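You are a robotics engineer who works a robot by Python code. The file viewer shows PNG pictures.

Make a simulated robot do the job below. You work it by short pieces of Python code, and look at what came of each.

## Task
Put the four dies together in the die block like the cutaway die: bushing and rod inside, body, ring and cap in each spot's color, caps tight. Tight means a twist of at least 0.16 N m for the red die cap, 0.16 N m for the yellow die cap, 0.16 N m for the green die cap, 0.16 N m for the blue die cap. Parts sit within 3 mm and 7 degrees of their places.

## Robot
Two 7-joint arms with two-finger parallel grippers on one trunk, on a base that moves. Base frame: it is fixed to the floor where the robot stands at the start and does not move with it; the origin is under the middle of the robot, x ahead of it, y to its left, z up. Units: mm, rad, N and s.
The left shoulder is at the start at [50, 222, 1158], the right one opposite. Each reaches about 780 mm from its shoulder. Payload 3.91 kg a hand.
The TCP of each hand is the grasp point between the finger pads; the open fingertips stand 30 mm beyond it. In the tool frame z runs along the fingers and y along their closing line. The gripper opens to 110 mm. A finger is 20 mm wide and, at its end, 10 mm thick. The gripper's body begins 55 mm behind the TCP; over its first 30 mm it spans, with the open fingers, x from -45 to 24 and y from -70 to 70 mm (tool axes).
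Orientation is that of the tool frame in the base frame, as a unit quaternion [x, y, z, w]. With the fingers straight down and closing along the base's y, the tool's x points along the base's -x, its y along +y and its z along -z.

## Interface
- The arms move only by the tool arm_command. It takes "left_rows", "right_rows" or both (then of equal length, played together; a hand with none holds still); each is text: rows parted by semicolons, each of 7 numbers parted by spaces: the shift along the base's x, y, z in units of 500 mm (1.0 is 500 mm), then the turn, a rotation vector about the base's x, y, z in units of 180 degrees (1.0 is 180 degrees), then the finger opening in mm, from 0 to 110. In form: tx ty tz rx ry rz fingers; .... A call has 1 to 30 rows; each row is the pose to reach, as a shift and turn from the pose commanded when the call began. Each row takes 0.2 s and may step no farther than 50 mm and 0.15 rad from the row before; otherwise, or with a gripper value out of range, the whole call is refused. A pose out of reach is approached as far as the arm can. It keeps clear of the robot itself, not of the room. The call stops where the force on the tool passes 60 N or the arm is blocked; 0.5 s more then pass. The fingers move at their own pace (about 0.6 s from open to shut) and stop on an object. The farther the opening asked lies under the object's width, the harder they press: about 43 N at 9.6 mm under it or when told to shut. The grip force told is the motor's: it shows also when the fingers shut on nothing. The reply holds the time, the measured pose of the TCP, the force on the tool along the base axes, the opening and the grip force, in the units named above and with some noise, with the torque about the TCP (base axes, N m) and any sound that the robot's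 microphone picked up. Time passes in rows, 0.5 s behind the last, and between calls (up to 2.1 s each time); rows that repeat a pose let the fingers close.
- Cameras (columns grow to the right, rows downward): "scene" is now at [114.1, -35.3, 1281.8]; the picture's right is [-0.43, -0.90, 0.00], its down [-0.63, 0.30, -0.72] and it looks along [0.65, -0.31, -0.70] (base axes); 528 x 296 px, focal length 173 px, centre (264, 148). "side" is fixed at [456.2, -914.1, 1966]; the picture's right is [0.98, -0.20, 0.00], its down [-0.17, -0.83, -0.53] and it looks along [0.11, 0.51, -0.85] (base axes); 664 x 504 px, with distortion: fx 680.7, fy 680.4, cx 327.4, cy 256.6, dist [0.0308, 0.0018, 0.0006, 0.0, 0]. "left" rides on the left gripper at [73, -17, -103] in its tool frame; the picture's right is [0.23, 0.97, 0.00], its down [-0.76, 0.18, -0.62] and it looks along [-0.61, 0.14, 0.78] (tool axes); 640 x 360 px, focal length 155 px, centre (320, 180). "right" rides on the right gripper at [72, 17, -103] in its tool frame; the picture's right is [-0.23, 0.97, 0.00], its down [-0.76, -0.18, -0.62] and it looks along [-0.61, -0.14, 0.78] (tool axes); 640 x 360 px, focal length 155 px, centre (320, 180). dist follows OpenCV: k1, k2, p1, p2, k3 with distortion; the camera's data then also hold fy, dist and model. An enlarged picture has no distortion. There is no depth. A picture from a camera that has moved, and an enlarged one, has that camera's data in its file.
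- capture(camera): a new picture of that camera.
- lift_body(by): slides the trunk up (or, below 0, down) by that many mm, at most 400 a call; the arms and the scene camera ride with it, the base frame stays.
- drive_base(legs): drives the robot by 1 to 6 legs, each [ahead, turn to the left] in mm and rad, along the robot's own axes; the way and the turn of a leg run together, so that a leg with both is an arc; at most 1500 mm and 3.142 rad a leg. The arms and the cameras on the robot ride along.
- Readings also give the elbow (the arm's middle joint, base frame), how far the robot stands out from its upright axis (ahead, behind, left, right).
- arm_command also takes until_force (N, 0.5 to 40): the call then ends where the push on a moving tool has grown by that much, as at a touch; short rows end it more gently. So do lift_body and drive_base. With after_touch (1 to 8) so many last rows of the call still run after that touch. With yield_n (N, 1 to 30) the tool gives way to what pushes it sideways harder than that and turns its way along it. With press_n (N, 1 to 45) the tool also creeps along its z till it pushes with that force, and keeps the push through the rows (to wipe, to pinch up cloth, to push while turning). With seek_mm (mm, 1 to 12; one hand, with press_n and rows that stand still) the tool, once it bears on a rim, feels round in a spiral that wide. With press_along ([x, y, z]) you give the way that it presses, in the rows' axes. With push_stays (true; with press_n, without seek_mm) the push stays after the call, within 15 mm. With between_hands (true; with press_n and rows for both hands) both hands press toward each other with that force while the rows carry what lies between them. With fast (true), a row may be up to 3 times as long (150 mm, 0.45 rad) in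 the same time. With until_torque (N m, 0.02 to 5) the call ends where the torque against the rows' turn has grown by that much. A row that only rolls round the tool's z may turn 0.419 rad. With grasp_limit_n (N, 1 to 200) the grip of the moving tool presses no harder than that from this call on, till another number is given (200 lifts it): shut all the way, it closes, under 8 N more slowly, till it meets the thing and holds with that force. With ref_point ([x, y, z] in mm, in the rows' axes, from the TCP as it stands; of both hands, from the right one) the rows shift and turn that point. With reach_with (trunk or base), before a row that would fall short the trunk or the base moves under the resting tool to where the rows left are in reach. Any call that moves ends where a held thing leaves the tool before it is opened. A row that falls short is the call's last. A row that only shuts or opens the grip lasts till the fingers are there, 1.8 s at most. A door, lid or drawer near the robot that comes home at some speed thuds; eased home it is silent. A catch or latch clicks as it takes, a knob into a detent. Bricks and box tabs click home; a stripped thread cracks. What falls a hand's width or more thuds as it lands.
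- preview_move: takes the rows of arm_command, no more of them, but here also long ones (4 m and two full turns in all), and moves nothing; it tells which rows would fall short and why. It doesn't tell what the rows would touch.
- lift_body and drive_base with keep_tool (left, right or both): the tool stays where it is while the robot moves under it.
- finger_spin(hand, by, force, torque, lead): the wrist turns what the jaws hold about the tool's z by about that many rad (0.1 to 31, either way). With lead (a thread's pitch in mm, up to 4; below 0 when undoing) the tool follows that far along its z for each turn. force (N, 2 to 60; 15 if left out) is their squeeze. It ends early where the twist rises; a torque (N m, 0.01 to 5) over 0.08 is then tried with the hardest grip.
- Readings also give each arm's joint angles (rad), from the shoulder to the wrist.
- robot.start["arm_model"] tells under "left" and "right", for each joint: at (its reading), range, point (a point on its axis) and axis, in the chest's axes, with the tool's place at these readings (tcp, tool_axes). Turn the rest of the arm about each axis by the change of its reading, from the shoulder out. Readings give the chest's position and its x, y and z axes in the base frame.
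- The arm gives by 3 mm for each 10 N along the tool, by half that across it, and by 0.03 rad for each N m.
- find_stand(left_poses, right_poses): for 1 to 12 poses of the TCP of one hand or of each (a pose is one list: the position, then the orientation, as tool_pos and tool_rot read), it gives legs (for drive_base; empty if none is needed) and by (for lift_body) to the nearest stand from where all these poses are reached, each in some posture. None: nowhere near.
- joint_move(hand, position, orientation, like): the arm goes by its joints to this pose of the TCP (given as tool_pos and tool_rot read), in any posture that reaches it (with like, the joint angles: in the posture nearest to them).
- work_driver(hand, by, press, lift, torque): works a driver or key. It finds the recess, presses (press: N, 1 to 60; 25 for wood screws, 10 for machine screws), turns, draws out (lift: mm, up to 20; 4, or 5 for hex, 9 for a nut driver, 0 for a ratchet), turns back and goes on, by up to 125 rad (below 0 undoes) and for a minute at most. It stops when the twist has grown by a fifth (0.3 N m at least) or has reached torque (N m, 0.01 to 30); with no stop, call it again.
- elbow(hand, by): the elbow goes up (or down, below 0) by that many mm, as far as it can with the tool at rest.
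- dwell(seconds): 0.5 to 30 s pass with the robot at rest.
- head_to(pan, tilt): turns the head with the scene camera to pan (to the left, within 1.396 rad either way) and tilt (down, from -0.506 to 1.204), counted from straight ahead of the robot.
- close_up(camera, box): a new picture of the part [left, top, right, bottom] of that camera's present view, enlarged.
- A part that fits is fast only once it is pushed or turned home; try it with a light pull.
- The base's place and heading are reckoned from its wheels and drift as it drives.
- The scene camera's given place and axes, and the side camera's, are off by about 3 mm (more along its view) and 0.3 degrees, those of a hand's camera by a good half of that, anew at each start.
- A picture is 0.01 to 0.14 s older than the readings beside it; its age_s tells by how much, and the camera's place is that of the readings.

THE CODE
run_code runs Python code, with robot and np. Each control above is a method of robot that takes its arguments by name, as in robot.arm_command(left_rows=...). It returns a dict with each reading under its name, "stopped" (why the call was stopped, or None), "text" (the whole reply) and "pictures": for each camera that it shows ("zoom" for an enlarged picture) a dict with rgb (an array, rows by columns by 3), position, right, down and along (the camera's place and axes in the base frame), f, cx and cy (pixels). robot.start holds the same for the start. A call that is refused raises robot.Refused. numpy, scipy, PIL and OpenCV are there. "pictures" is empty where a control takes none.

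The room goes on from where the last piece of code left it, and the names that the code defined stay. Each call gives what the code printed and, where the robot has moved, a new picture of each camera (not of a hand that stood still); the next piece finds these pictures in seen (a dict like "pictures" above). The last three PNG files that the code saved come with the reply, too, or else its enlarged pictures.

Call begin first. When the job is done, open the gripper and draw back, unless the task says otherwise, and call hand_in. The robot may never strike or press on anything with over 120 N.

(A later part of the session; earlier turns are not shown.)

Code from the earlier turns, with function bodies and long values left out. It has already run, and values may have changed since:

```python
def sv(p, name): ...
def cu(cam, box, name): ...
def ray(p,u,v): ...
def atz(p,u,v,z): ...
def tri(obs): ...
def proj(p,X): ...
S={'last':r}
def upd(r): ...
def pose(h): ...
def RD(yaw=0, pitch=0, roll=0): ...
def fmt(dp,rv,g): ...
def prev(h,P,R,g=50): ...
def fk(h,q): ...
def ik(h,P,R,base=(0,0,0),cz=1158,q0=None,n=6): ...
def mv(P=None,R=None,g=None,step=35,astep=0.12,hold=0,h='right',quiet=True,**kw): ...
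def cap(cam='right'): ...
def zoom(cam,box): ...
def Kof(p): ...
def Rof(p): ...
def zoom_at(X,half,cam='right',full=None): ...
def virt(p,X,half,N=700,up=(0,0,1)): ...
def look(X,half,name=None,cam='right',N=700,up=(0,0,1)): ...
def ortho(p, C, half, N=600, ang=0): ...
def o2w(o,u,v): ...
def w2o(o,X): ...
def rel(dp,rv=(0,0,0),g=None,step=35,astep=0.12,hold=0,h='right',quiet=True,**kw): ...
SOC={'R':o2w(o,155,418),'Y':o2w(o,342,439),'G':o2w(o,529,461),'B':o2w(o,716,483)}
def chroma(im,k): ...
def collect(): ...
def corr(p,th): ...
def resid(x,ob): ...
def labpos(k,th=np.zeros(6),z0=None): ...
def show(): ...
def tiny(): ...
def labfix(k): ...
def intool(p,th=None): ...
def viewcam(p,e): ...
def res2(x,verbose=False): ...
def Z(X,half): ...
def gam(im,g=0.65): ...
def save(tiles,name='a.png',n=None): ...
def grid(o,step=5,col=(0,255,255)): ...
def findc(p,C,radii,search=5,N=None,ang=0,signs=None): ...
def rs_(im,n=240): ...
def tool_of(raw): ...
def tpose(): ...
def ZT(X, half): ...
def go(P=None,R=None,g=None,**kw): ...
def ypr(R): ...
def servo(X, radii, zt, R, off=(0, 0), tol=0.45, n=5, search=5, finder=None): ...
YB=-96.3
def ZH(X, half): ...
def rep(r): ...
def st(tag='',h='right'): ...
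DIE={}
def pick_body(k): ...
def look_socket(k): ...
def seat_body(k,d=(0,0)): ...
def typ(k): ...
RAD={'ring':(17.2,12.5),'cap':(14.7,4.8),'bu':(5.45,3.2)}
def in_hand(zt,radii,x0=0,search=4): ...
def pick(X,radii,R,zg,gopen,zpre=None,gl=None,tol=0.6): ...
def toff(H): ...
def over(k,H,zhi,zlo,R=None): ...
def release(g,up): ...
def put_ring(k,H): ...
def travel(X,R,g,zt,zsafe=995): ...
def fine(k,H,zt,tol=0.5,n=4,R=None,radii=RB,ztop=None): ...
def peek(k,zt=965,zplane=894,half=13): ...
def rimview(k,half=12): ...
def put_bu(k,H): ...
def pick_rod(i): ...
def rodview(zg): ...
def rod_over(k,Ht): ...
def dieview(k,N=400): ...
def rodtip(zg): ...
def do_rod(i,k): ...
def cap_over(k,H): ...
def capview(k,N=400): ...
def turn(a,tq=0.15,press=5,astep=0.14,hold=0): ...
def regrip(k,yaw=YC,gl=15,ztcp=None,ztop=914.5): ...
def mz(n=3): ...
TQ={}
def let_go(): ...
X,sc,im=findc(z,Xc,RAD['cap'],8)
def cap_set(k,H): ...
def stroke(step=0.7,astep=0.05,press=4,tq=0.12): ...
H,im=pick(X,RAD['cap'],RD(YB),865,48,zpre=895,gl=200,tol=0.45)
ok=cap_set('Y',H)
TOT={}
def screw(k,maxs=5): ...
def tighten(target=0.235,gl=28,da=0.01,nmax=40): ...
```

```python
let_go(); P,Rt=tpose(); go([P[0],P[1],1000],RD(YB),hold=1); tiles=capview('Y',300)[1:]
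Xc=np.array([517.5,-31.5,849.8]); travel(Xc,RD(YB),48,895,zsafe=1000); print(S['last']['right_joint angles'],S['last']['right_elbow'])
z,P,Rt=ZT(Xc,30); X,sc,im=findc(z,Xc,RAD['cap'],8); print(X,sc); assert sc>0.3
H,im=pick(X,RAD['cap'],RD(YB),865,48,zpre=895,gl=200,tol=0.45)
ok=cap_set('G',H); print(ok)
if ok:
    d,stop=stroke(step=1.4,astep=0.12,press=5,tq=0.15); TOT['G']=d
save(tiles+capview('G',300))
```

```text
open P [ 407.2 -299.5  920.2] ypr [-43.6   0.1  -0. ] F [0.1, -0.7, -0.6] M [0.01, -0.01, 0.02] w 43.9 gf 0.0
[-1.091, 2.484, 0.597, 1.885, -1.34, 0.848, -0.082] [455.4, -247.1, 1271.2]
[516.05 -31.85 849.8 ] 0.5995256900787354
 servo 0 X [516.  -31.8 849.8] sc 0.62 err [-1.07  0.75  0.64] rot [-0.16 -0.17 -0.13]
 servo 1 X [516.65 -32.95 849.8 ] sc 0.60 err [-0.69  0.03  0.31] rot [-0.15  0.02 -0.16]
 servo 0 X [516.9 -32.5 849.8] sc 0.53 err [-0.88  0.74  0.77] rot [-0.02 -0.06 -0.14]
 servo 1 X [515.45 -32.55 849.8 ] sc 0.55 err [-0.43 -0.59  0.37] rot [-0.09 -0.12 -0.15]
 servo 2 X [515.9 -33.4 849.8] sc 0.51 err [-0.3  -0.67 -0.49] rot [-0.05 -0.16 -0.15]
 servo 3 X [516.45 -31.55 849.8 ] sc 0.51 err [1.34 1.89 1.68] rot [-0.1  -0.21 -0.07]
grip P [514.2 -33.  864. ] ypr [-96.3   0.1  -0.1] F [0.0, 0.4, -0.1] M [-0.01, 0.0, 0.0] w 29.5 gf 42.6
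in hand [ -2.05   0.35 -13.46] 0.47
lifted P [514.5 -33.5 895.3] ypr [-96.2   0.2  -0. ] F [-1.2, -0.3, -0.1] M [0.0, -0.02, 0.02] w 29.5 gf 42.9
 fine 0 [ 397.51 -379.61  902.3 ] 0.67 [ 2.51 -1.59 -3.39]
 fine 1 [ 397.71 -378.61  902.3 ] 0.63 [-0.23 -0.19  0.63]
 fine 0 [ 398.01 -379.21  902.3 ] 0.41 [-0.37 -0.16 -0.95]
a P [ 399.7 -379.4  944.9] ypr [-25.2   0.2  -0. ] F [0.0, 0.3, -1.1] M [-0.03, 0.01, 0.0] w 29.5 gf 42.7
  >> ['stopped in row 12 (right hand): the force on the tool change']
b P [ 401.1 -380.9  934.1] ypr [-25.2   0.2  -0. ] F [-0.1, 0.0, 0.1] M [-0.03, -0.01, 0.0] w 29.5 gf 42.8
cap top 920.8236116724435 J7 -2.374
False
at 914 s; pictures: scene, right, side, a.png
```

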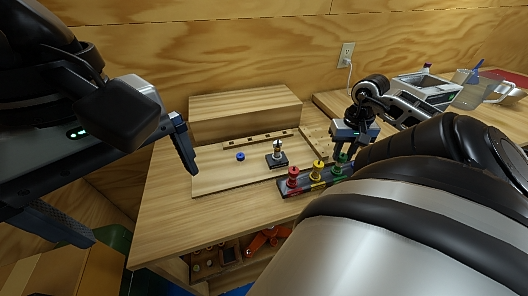

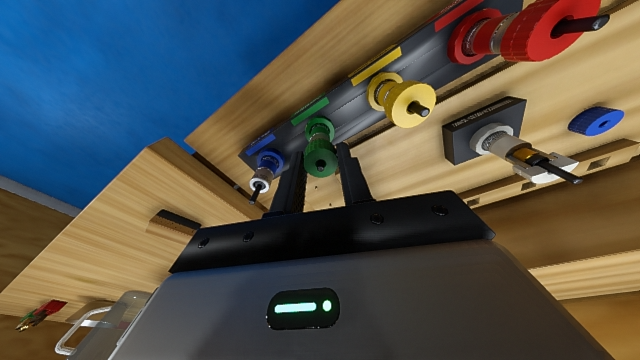

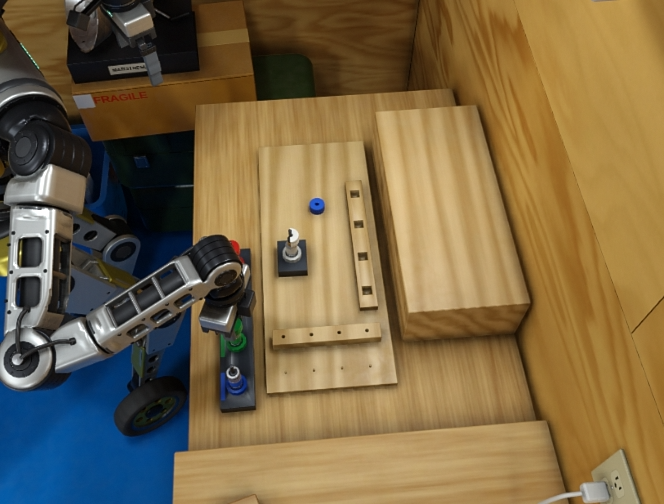

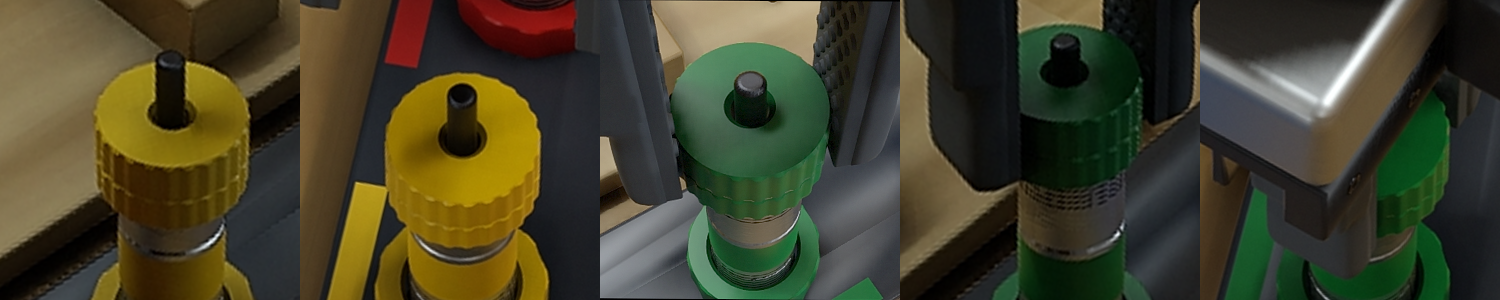

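```python
rel([-1.5,0.4,0.8],hold=1); print(tpose()[0])
r=rel([0,0,-9],step=0.8,until_force=4); st('b'); P,_=tpose(); print('cap top',P[2]+H[2],P)
save(capview('G',400))
```

```text
[ 397.74 -378.88  935.89]
  >> ['stopped in row 10 (right hand): the force on the tool change']
b P [ 398.2 -378.6  931.4] ypr [-25.2   0.2  -0. ] F [-0.2, 0.4, 0.8] M [0.02, -0.01, 0.02] w 29.5 gf 43.2
cap top 917.9596998556029 [ 398.19 -379.44  931.42]
at 917 s; pictures: scene, right, side, a.png
```

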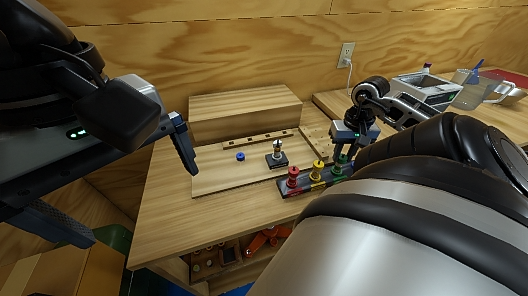

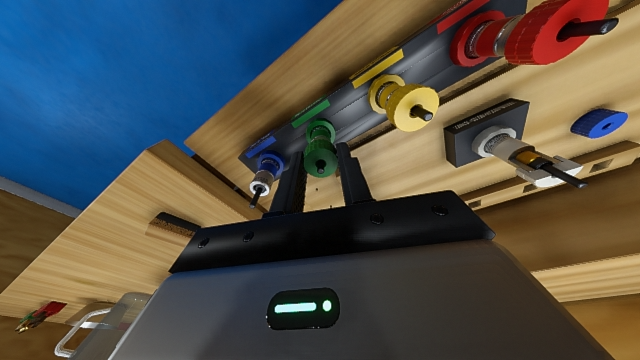

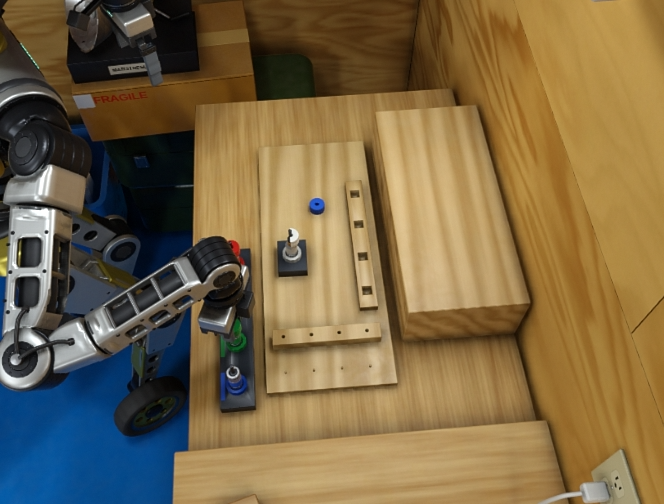

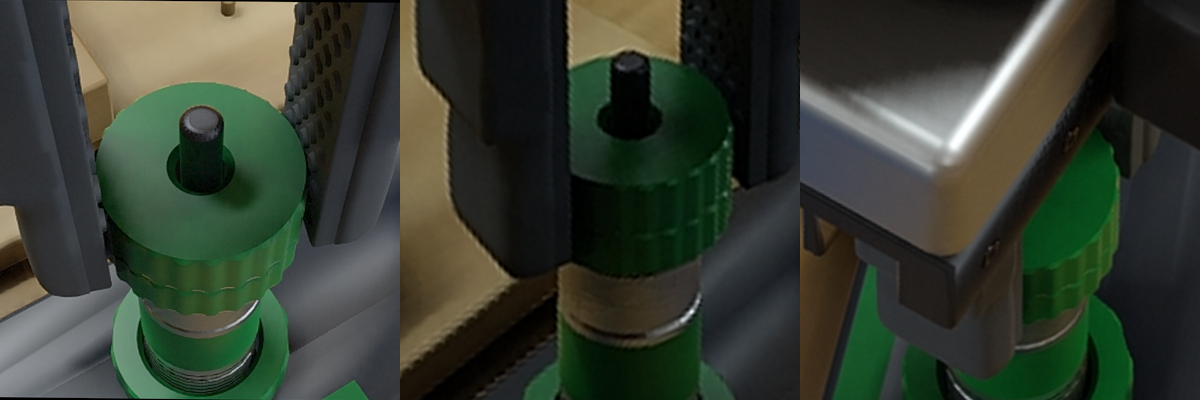

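```python
TOT['G']=0
for i in range(2):
    P,Rt=tpose(); rp=Rt.apply([*toff(H),0])*0.85
    r=rel([0,0,0],[0,0,-1.4],astep=0.12,until_torque=0.15,press_n=5,ref_point=[float(v) for v in rp]); st('turn'); TOT['G']+=1.4
    assert not r['stopped']
print('cap top',tpose()[0][2]+H[2])
print(screw('G')); save(capview('G',300))
```

```text
turn P [ 396.5 -380.   930.8] ypr [-104.9    0.2    0.3] F [0.5, 1.2, 4.2] M [0.09, 0.03, 0.03] w 29.5 gf 43.5
turn P [ 396.  -378.9  931.8] ypr [174.6   0.3   0.1] F [1.2, -0.2, 5.0] M [-0.05, -0.1, 0.02] w 29.5 gf 42.5
cap top 917.2583488016636
 servo 0 X [ 398.56 -378.96  915.13] sc 0.61 err [ 2.21 -0.5   0.17] rot [-0.18  0.03 -0.29]
 servo 1 X [ 399.21 -379.31  915.13] sc 0.57 err [ 0.36 -0.03 -0.43] rot [ 0.34 -0.11  0.21]
regrip P [ 399.5 -378.6  929.1] ypr [-25.2   0.   -0.4] F [1.3, 0.6, 0.6] M [0.0, -0.02, 0.01] w 30.5 gf 11.9
stroke 5.11 rad, z 926.4 [ 396.53 -377.82] Mz [0.05, 0.04, 0.05, 0.06, 0.01, 0.0, 0.04, 0.02] F [1.0, -0.8, 2.6]
total 7.91
 servo 0 X [ 397.66 -379.26  913.91] sc 0.57 err [-0.61  1.82  3.93] rot [0.07 0.1  0.02]
 servo 1 X [ 399.01 -379.01  913.91] sc 0.57 err [ 0.95 -1.22 -2.1 ] rot [ 0.13  0.15 -0.02]
 servo 2 X [ 397.76 -378.76  913.91] sc 0.59 err [-0.21 -0.83  0.89] rot [-0.01  0.16  0.13]
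regrip P [ 397.9 -378.3  927.7] ypr [-25.1  -0.1  -0.1] F [-0.5, -0.3, 0.4] M [0.06, -0.01, 0.01] w 30.4 gf 12.3
stroke 5.12 rad, z 925.3 [ 398.08 -377.92] Mz [0.03, 0.05, 0.05, 0.02, 0.07, 0.02, 0.01, 0.01] F [0.5, -0.8, 3.3]
total 13.04
 servo 0 X [ 397.66 -378.46  912.69] sc 0.59 err [ 0.33 -0.54  1.91] rot [ 0.14  0.08 -0.12]
 servo 1 X [ 397.31 -378.91  912.69] sc 0.60 err [-0.42 -0.08  0.12] rot [ 0.24 -0.01 -0.04]
regrip P [ 397.  -378.5  925.8] ypr [-25.   -0.2  -0.1] F [-0.8, -0.1, -0.1] M [0.0, 0.03, 0.01] w 29.9 gf 12.0
stroke 5.13 rad, z 923.6 [ 399.54 -378.93] Mz [0.04, 0.06, 0.04, -0.01, 0.01, 0.05, 0.03, 0.03] F [-1.7, 0.8, 2.9]
total 18.17
 servo 0 X [ 396.66 -378.86  911.46] sc 0.61 err [-1.69  1.22  3.15] rot [-0.05  0.22  0.16]
 servo 1 X [ 398.21 -378.71  911.46] sc 0.60 err [ 0.82 -0.29  0.06] rot [0.03 0.12 0.26]
 servo 2 X [ 397.76 -379.26  911.46] sc 0.60 err [ 0.75 -0.29  0.23] rot [ 0.01  0.12 -0.18]
regrip P [ 398.6 -380.2  925.8] ypr [-24.7  -0.1   0. ] F [0.8, 0.8, 0.3] M [0.03, -0.01, 0.0] w 29.7 gf 13.3
  >> ['stopped in row 7 (right hand): the torque grew by the amount']
stroke 0.23 rad, z 925.3 [ 398.55 -379.41] Mz [0.01] F [0.4, -0.7, -0.9]
total 18.4
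True
at 1052 s; pictures: scene, right, side, a.png
```

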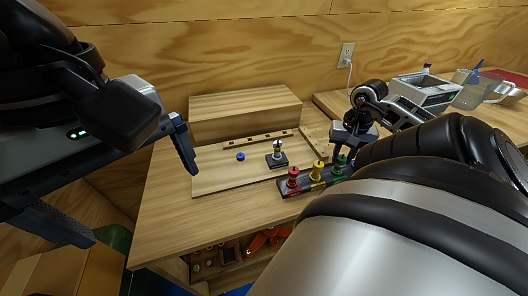

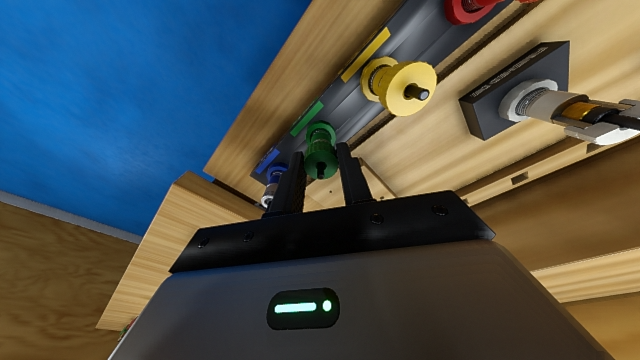

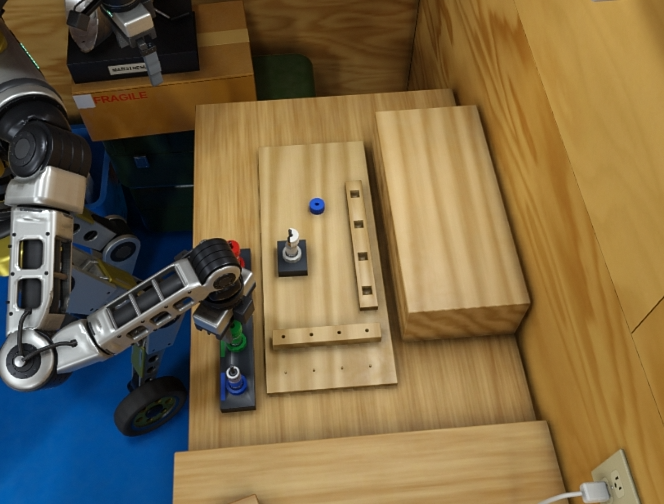

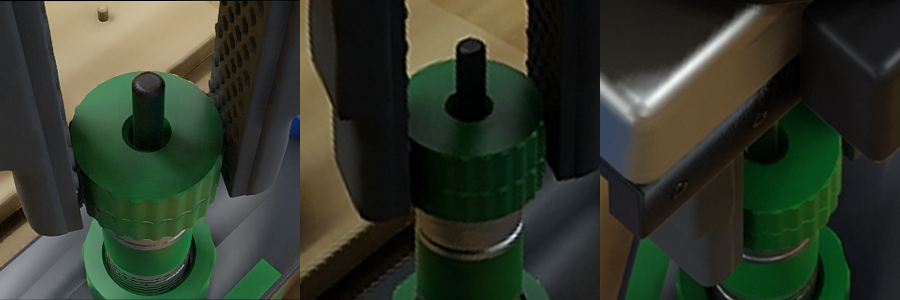

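```python
TQ['G']=tighten(); st(); tiny()
```

```text
step 17 held 0.248 [0.25, 0.24, 0.23, 0.26, 0.26]
[0.01, 0.14, 0.16, 0.12, 0.14, 0.17, 0.15, 0.17, 0.16, 0.17, 0.16, 0.21, 0.18, 0.21, 0.19, 0.15, 0.21, 0.27] turned 0.16800000000000015
 P [ 398.8 -380.1  925.6] ypr [-48.3   0.2  -0.2] F [-1.2, -0.4, -0.4] M [0.0, -0.02, 0.26] w 29.6 gf 25.3
at 1068 s; pictures: scene, right, side, t.png
```

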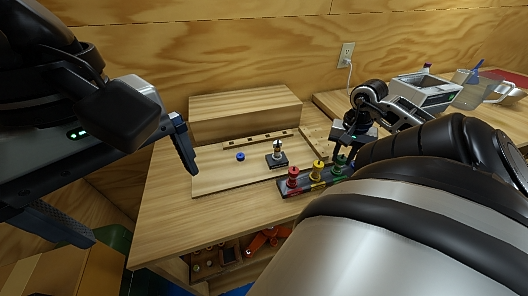

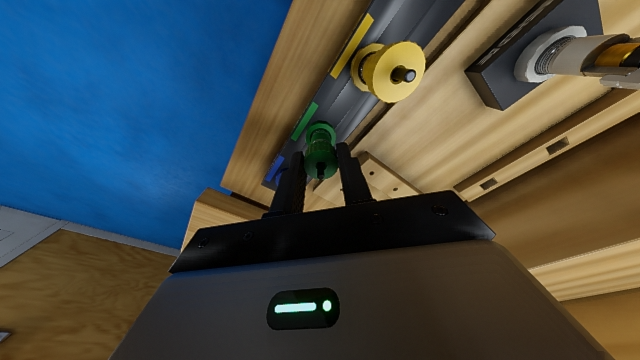

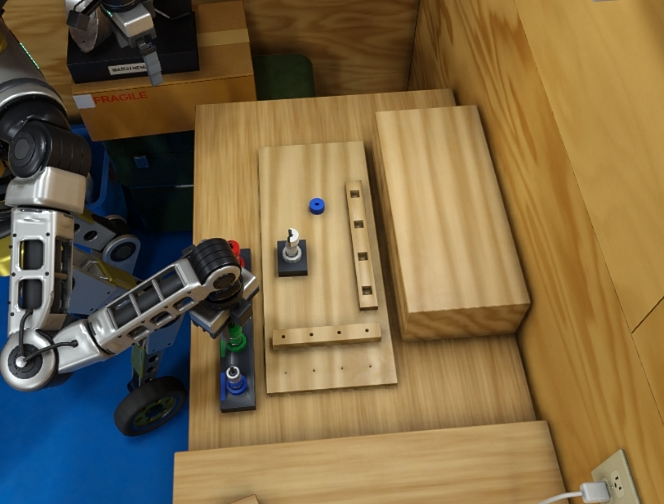

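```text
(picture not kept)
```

```python
print(S['last']['right_joint angles'],S['last']['right_elbow'])
let_go(); P,Rt=tpose(); go([P[0],P[1],1000],RD(YB),hold=1); tiles=capview('G',300)[1:]
YC=-40; regrip.__defaults__=(YC,15,None,914.5)
Xc=np.array([597,-109,849.8]); travel(Xc,RD(YB),48,895,zsafe=1000); print(S['last']['right_joint angles'],S['last']['right_elbow'])
z,P,Rt=ZT(Xc,30); X,sc,im=findc(z,Xc,RAD['cap'],8); print(X,sc); assert sc>0.3
X,P,im=servo(X,RAD['cap'],895,RD(YB),tol=0.9,n=3)
r=rel([0,0,865-P[2]],step=8,hold=1,until_force=5); assert not r['stopped']
X,P,im=servo(X,RAD['cap'],865,RD(YB),tol=0.6,n=7,search=3)
rel([0,0,0],g=0,hold=4,grasp_limit_n=200); st('grip'); P,_=tpose(); zt=X[2]-P[2]
r=rel([0,0,30],step=10,hold=1,until_force=10); H,sc,im=in_hand(zt,RAD['cap']); print('in hand',H,sc)
ok=cap_set('B',H); print(ok,S['last']['right_joint angles'],S['last']['right_elbow'])
if ok and abs(H[0])<1:
    d,stop=stroke(step=1.4,astep=0.12,press=5,tq=0.15); TOT['B']=d
save(tiles+capview('B',300))
```

```text
[-0.932, 0.742, 1.124, 2.215, -1.934, 1.855, -2.0] [126.7, -440.3, 1043.1]
open P [ 396.6 -379.8  925.5] ypr [-48.7   0.1  -0.3] F [0.1, 0.9, 0.8] M [0.02, -0.01, -0.02] w 44.6 gf 0.0
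[-1.091, 2.327, 0.541, 1.642, -1.218, 0.915, -0.497] [450.4, -290.4, 1253.1]
[ 596.15 -111.15  849.8 ] 0.6407747268676758
 servo 0 X [ 596.2 -111.2  849.8] sc 0.64 err [-0.11 -3.15  0.13] rot [-0.18  0.04 -0.16]
 servo 1 X [ 596.45 -110.95  849.8 ] sc 0.63 err [ 0.74  1.07 -0.83] rot [-0.21  0.18 -0.13]
 servo 2 X [ 596.5 -110.7  849.8] sc 0.62 err [-0.27 -0.17 -1.22] rot [-0.17  0.04 -0.05]
 servo 0 X [ 597.45 -111.45  849.8 ] sc 0.55 err [-0.74  0.39  0.4 ] rot [-0.09  0.15 -0.13]
 servo 1 X [ 596.7 -110.2  849.8] sc 0.54 err [-0.13 -0.29  0.46] rot [-0.16  0.18 -0.23]
grip P [ 597.4 -110.3  865.5] ypr [-96.   -0.1  -0.1] F [1.3, 0.0, 0.2] M [0.02, 0.03, -0.01] w 29.5 gf 43.0
in hand [  0.75   0.05 -15.08] 0.553032398223877
 fine 0 [ 388.15 -458.2   902.3 ] 0.63 [ 0.19  2.64 -1.68]
 fine 1 [ 388.35 -458.7   902.3 ] 0.63 [-0.14 -0.3   0.23]
 fine 0 [ 388.55 -458.9   902.3 ] 0.38 [-0.75 -0.67 -2.22]
 fine 1 [ 388.35 -458.5   902.3 ] 0.38 [-0.37  0.27 -0.95]
a P [ 387.3 -457.4  943.1] ypr [-40.2   0.1  -0. ] F [-0.1, -0.2, -1.0] M [-0.02, -0.02, -0.01] w 29.5 gf 42.5
  >> ['stopped in row 14 (right hand): the force on the tool change']
b P [ 386.6 -457.2  932. ] ypr [-40.2   0.1  -0. ] F [0.3, 0.1, 0.3] M [-0.02, -0.04, -0.02] w 29.5 gf 43.1
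cap top 916.9483815520582 J7 -2.421
True [-1.007, 0.7, 1.285, 2.009, -1.92, 1.831, -2.421] [105.7, -440.3, 1053.7]
stroke 5.17 rad, z 930.0 [ 388.22 -457.47] Mz [0.02, 0.0, 0.01, 0.03] F [0.5, -2.0, 3.9]
at 1109 s; pictures: scene, right, side, a.png
```

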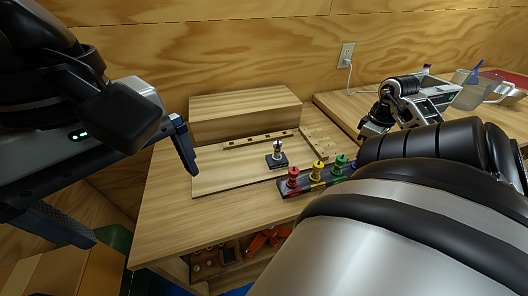

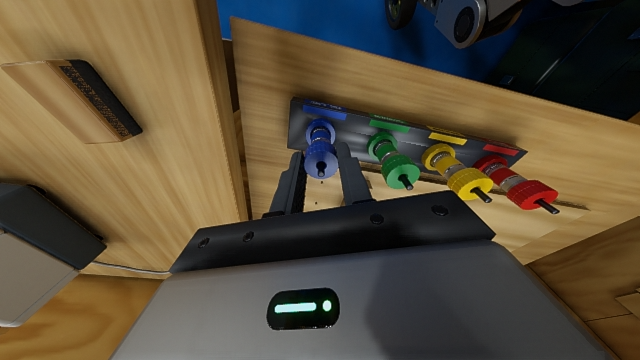

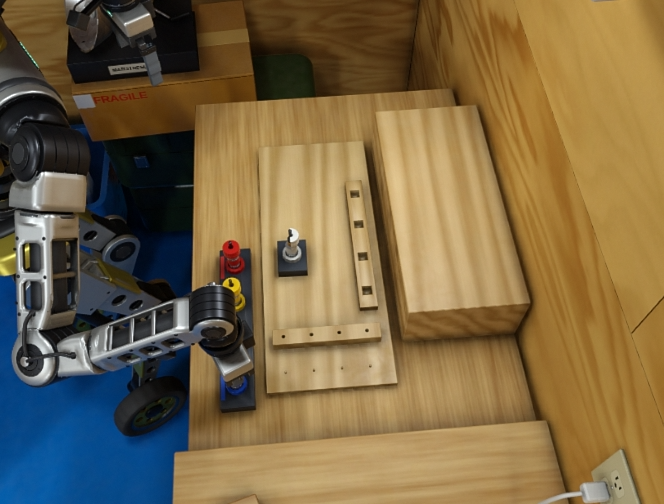

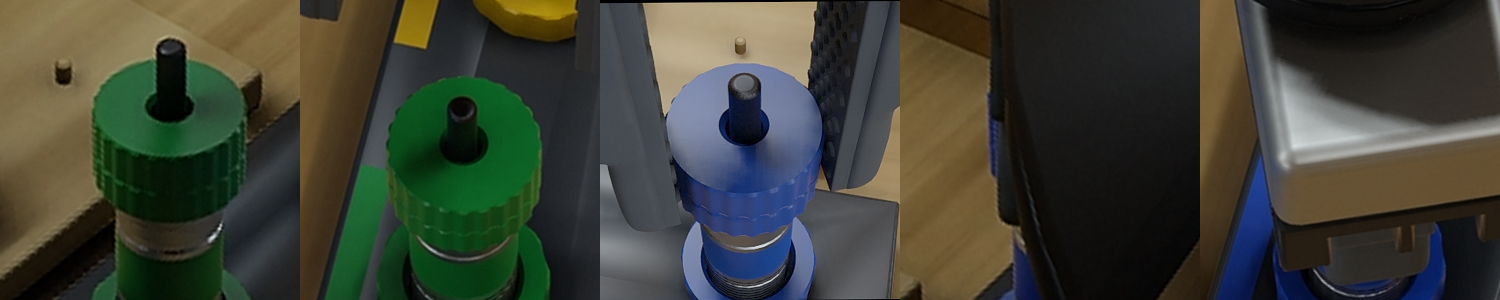

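```python
print(screw('B')); print(S['last']['right_elbow']); save(capview('B',300)[:1])
```

```text
servo 0 X [ 389.2  -458.15  914.57] sc 0.59 err [ 1.73 -1.68  0.69] rot [-0.35  0.31 -0.39]
 servo 1 X [ 389.05 -459.1   914.57] sc 0.56 err [ 0.48 -0.29  0.2 ] rot [ 0.36 -0.04  0.36]
regrip P [ 389.  -458.8  928.5] ypr [-40.2  -0.2  -0.2] F [-0.7, 1.0, 0.6] M [-0.04, -0.01, -0.01] w 30.0 gf 12.0
stroke 5.18 rad, z 925.0 [ 389.  -457.2] Mz [0.03, 0.04, -0.02, 0.05, -0.01, 0.04, -0.02, 0.02] F [0.1, -1.0, 3.5]
total 10.35
 servo 0 X [ 389.7  -459.25  913.33] sc 0.57 err [-0.16 -0.11  2.21] rot [ 0.22 -0.05 -0.37]
regrip P [ 389.6 -459.5  925. ] ypr [-39.4  -0.   -0.4] F [0.1, 0.5, 0.1] M [-0.02, 0.01, -0.02] w 29.9 gf 12.6
stroke 5.16 rad, z 923.3 [ 388.63 -457.7 ] Mz [0.04, 0.04, 0.02, 0.03, 0.03, 0.01, 0.0, 0.03] F [-0.7, 0.1, 5.5]
total 15.51
 servo 0 X [ 389.   -458.25  912.1 ] sc 0.57 err [-0.98  0.82  4.27] rot [ 0.29 -0.08 -0.2 ]
 servo 1 X [ 389.35 -458.2   912.1 ] sc 0.57 err [ 0.26 -0.09  1.12] rot [-0.18  0.09  0.34]
regrip P [ 388.4 -458.   924.5] ypr [-40.3   0.1   0.1] F [0.2, -0.4, -0.6] M [0.01, 0.01, 0.02] w 29.6 gf 12.2
  >> ['stopped in row 6 (right hand): the torque grew by the amount']
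stroke 2.89 rad, z 923.7 [ 387.32 -458.41] Mz [0.05, 0.01, 0.04, 0.08, -0.01] F [1.1, -0.3, -0.3]
total 18.4
True
[128.0, -413.7, 998.5]
at 1215 s; pictures: scene, right, side, a.png
```

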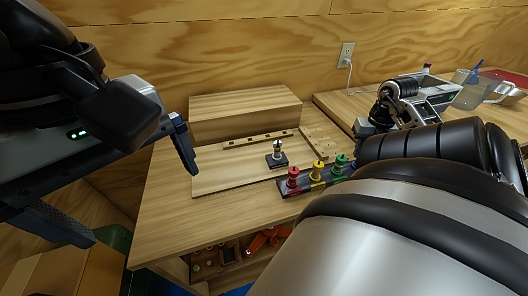

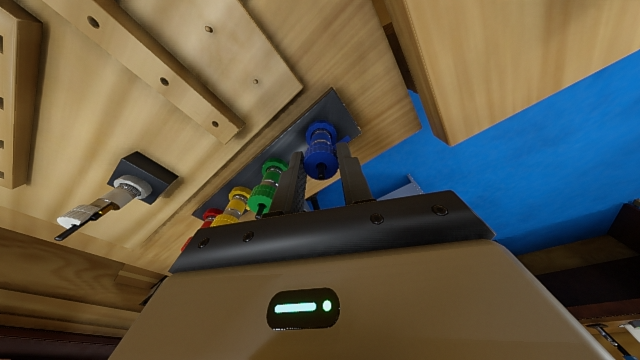

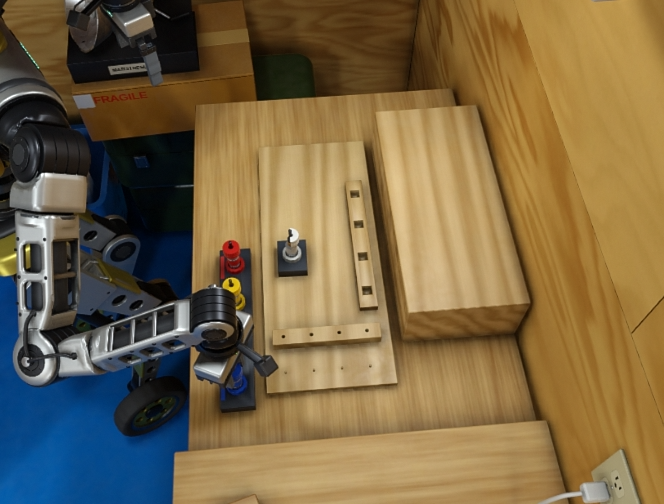

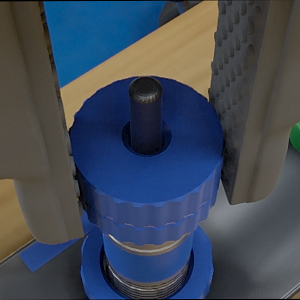

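```python
TQ['B']=tighten(); st(); print(TQ)
if TQ['B']:
    let_go(); P,Rt=tpose(); go([P[0],P[1],1005],RD(YB),g=110,hold=1)
    V={}
    for k in 'BGYR':
        go([DIE[k][0]+25,DIE[k][1],1005],RD(-30,8),hold=1)
        z,P,Rt=ZT([*DIE[k][:2],885],55); V[k]=z
        Xc,sc,_=findc(z,[*DIE[k][:2],911.3],RAD['cap'],4); print(k,'cap centre',Xc,round(sc,2),'socket',SOC[k][:2])
    save([gam(virt(V[k],[*DIE[k][:2],885],42,560)['rgb'][:,120:440],0.8) for k in 'RYGB'])
```

```text
step 2 held 0.218 [0.22, 0.24, 0.2, 0.23, 0.2]
  step 6 held 0.226 [0.27, 0.25, 0.2, 0.22, 0.19]
  step 7 held 0.236 [0.24, 0.24, 0.22, 0.25, 0.23]
[-0.02, 0.07, 0.23, 0.18, 0.22, 0.21, 0.23, 0.25] turned 0.13599999999999995
 P [ 389.  -458.1  924.5] ypr [143.3   0.1  -0. ] F [-0.3, -0.9, 0.0] M [-0.02, 0.02, 0.23] w 29.5 gf 24.8
{'R': (np.float64(0.24333333333333332), [0.23, 0.25, 0.24, 0.27, 0.25, 0.22]), 'Y': np.float64(0.24), 'G': np.float64(0.248), 'B': np.float64(0.236)}
open P [ 389.1 -458.1  924.5] ypr [143.3   0.1  -0. ] F [0.3, 0.1, 0.7] M [0.01, -0.01, 0.0] w 44.5 gf 0.1
B cap centre [ 388.7  -457.85  911.3 ] 0.59 socket [ 388.  -459.4]
G cap centre [ 398.36 -379.16  911.3 ] 0.59 socket [ 397.36 -378.36]
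Y cap centre [ 405.49 -298.9   911.3 ] 0.6 socket [ 406.64 -299.4 ]
R cap centre [ 416.76 -219.44  911.3 ] 0.6 socket [ 415.51 -220.44]
at 1243 s; pictures: scene, right, side, a.png
```

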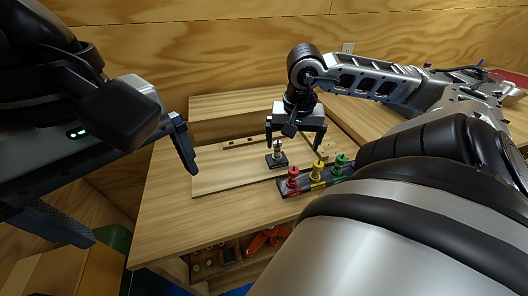

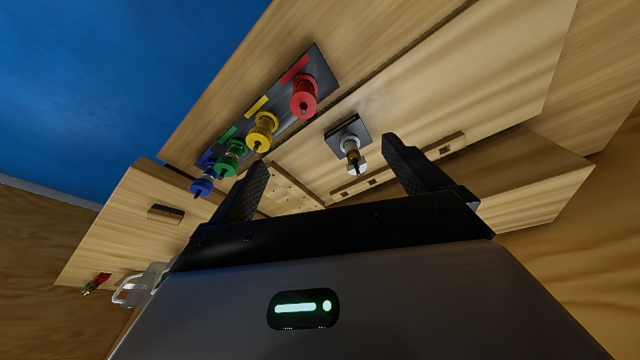

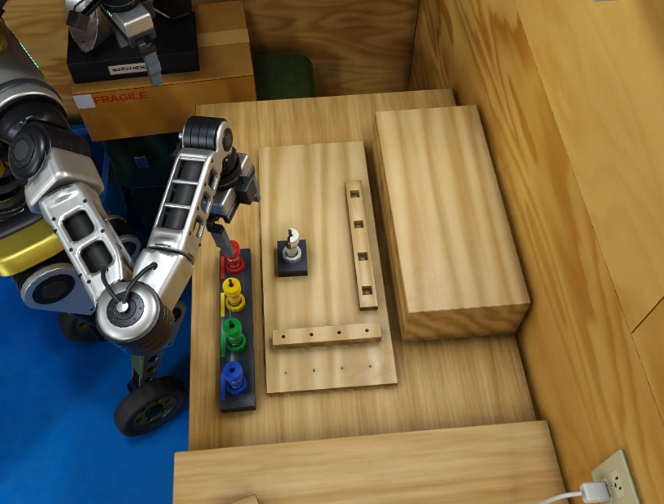

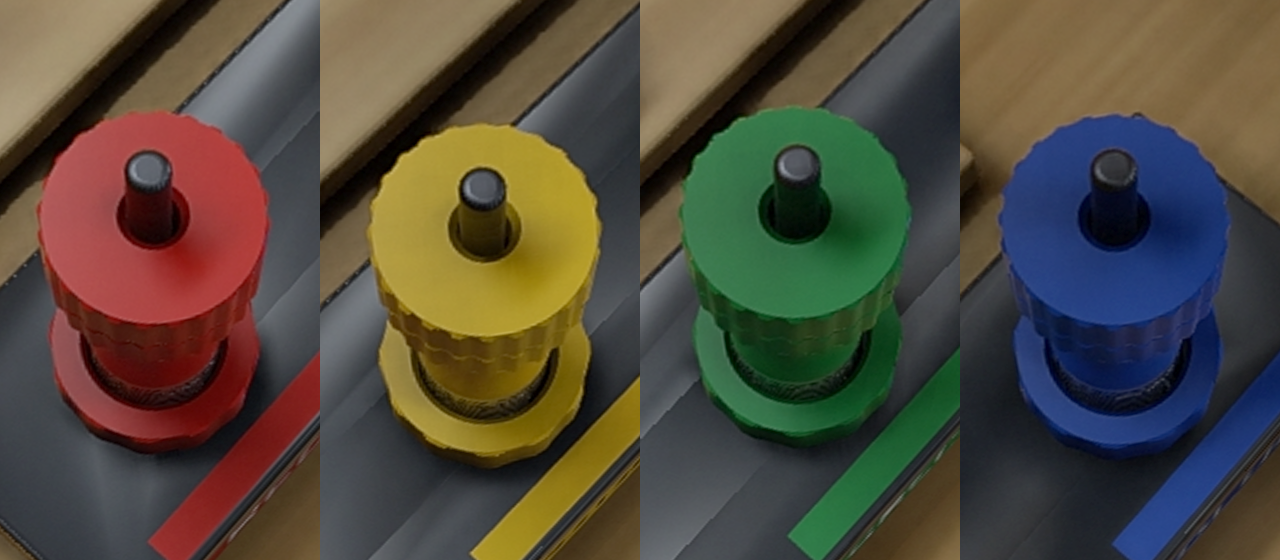

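```python
go([440,-215,1060],RD(-30)); go([430,-110,1080],RD(-60),hold=1); st(); print(S['last']['right_elbow'])
T1=[];T2=[];vv={}
for k in list('RYGB')+['C']:
    C=np.array([*DIE[k][:2],888.]) if k!='C' else np.array([523,-222,900.])
    a_=virt(zoom_at(C,50,'scene'),C,50,440); b_=virt(zoom_at(C,50,'side'),C,50,440); vv[k]=(a_,b_)
    T1.append(a_['rgb'][:,100:340]); T2.append(b_['rgb'][:,100:340])
save(T1+T2,n=5)
```

```text
P [ 430.4 -112.9 1079.9] ypr [-60.2   0.   -0.2] F [0.1, 0.4, 0.3] M [0.01, -0.02, -0.01] w 109.7 gf 0.1
[375.3, -395.7, 1248.8]
at 1245 s; pictures: scene, right, side, a.png
```

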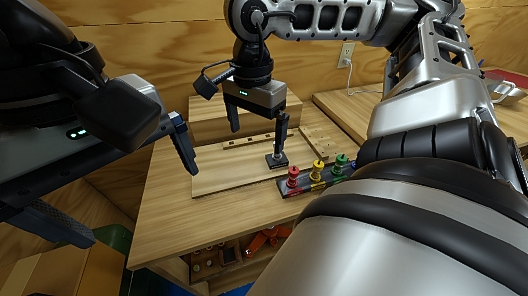

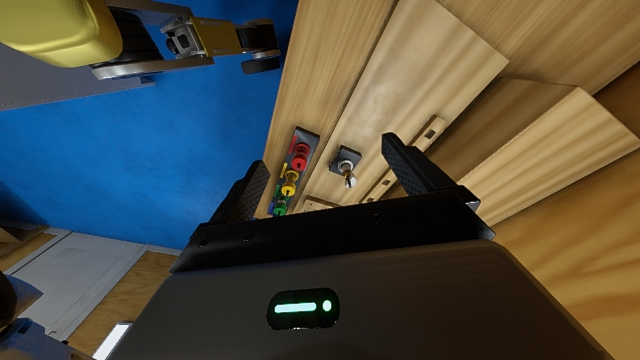

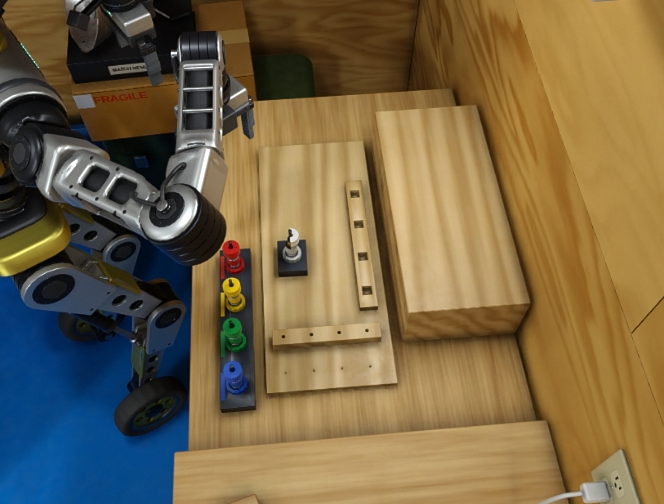

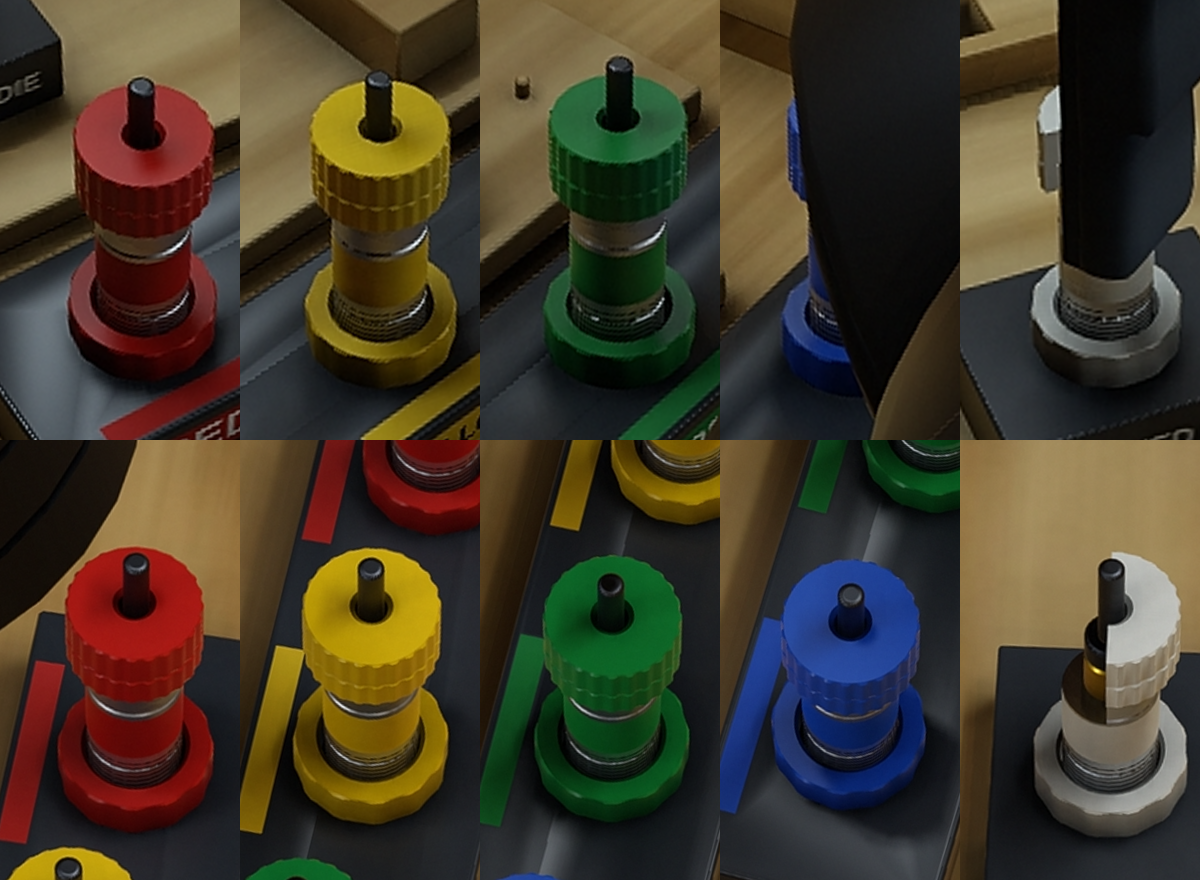

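Request:
hand_in()

```text
Handed in.
```

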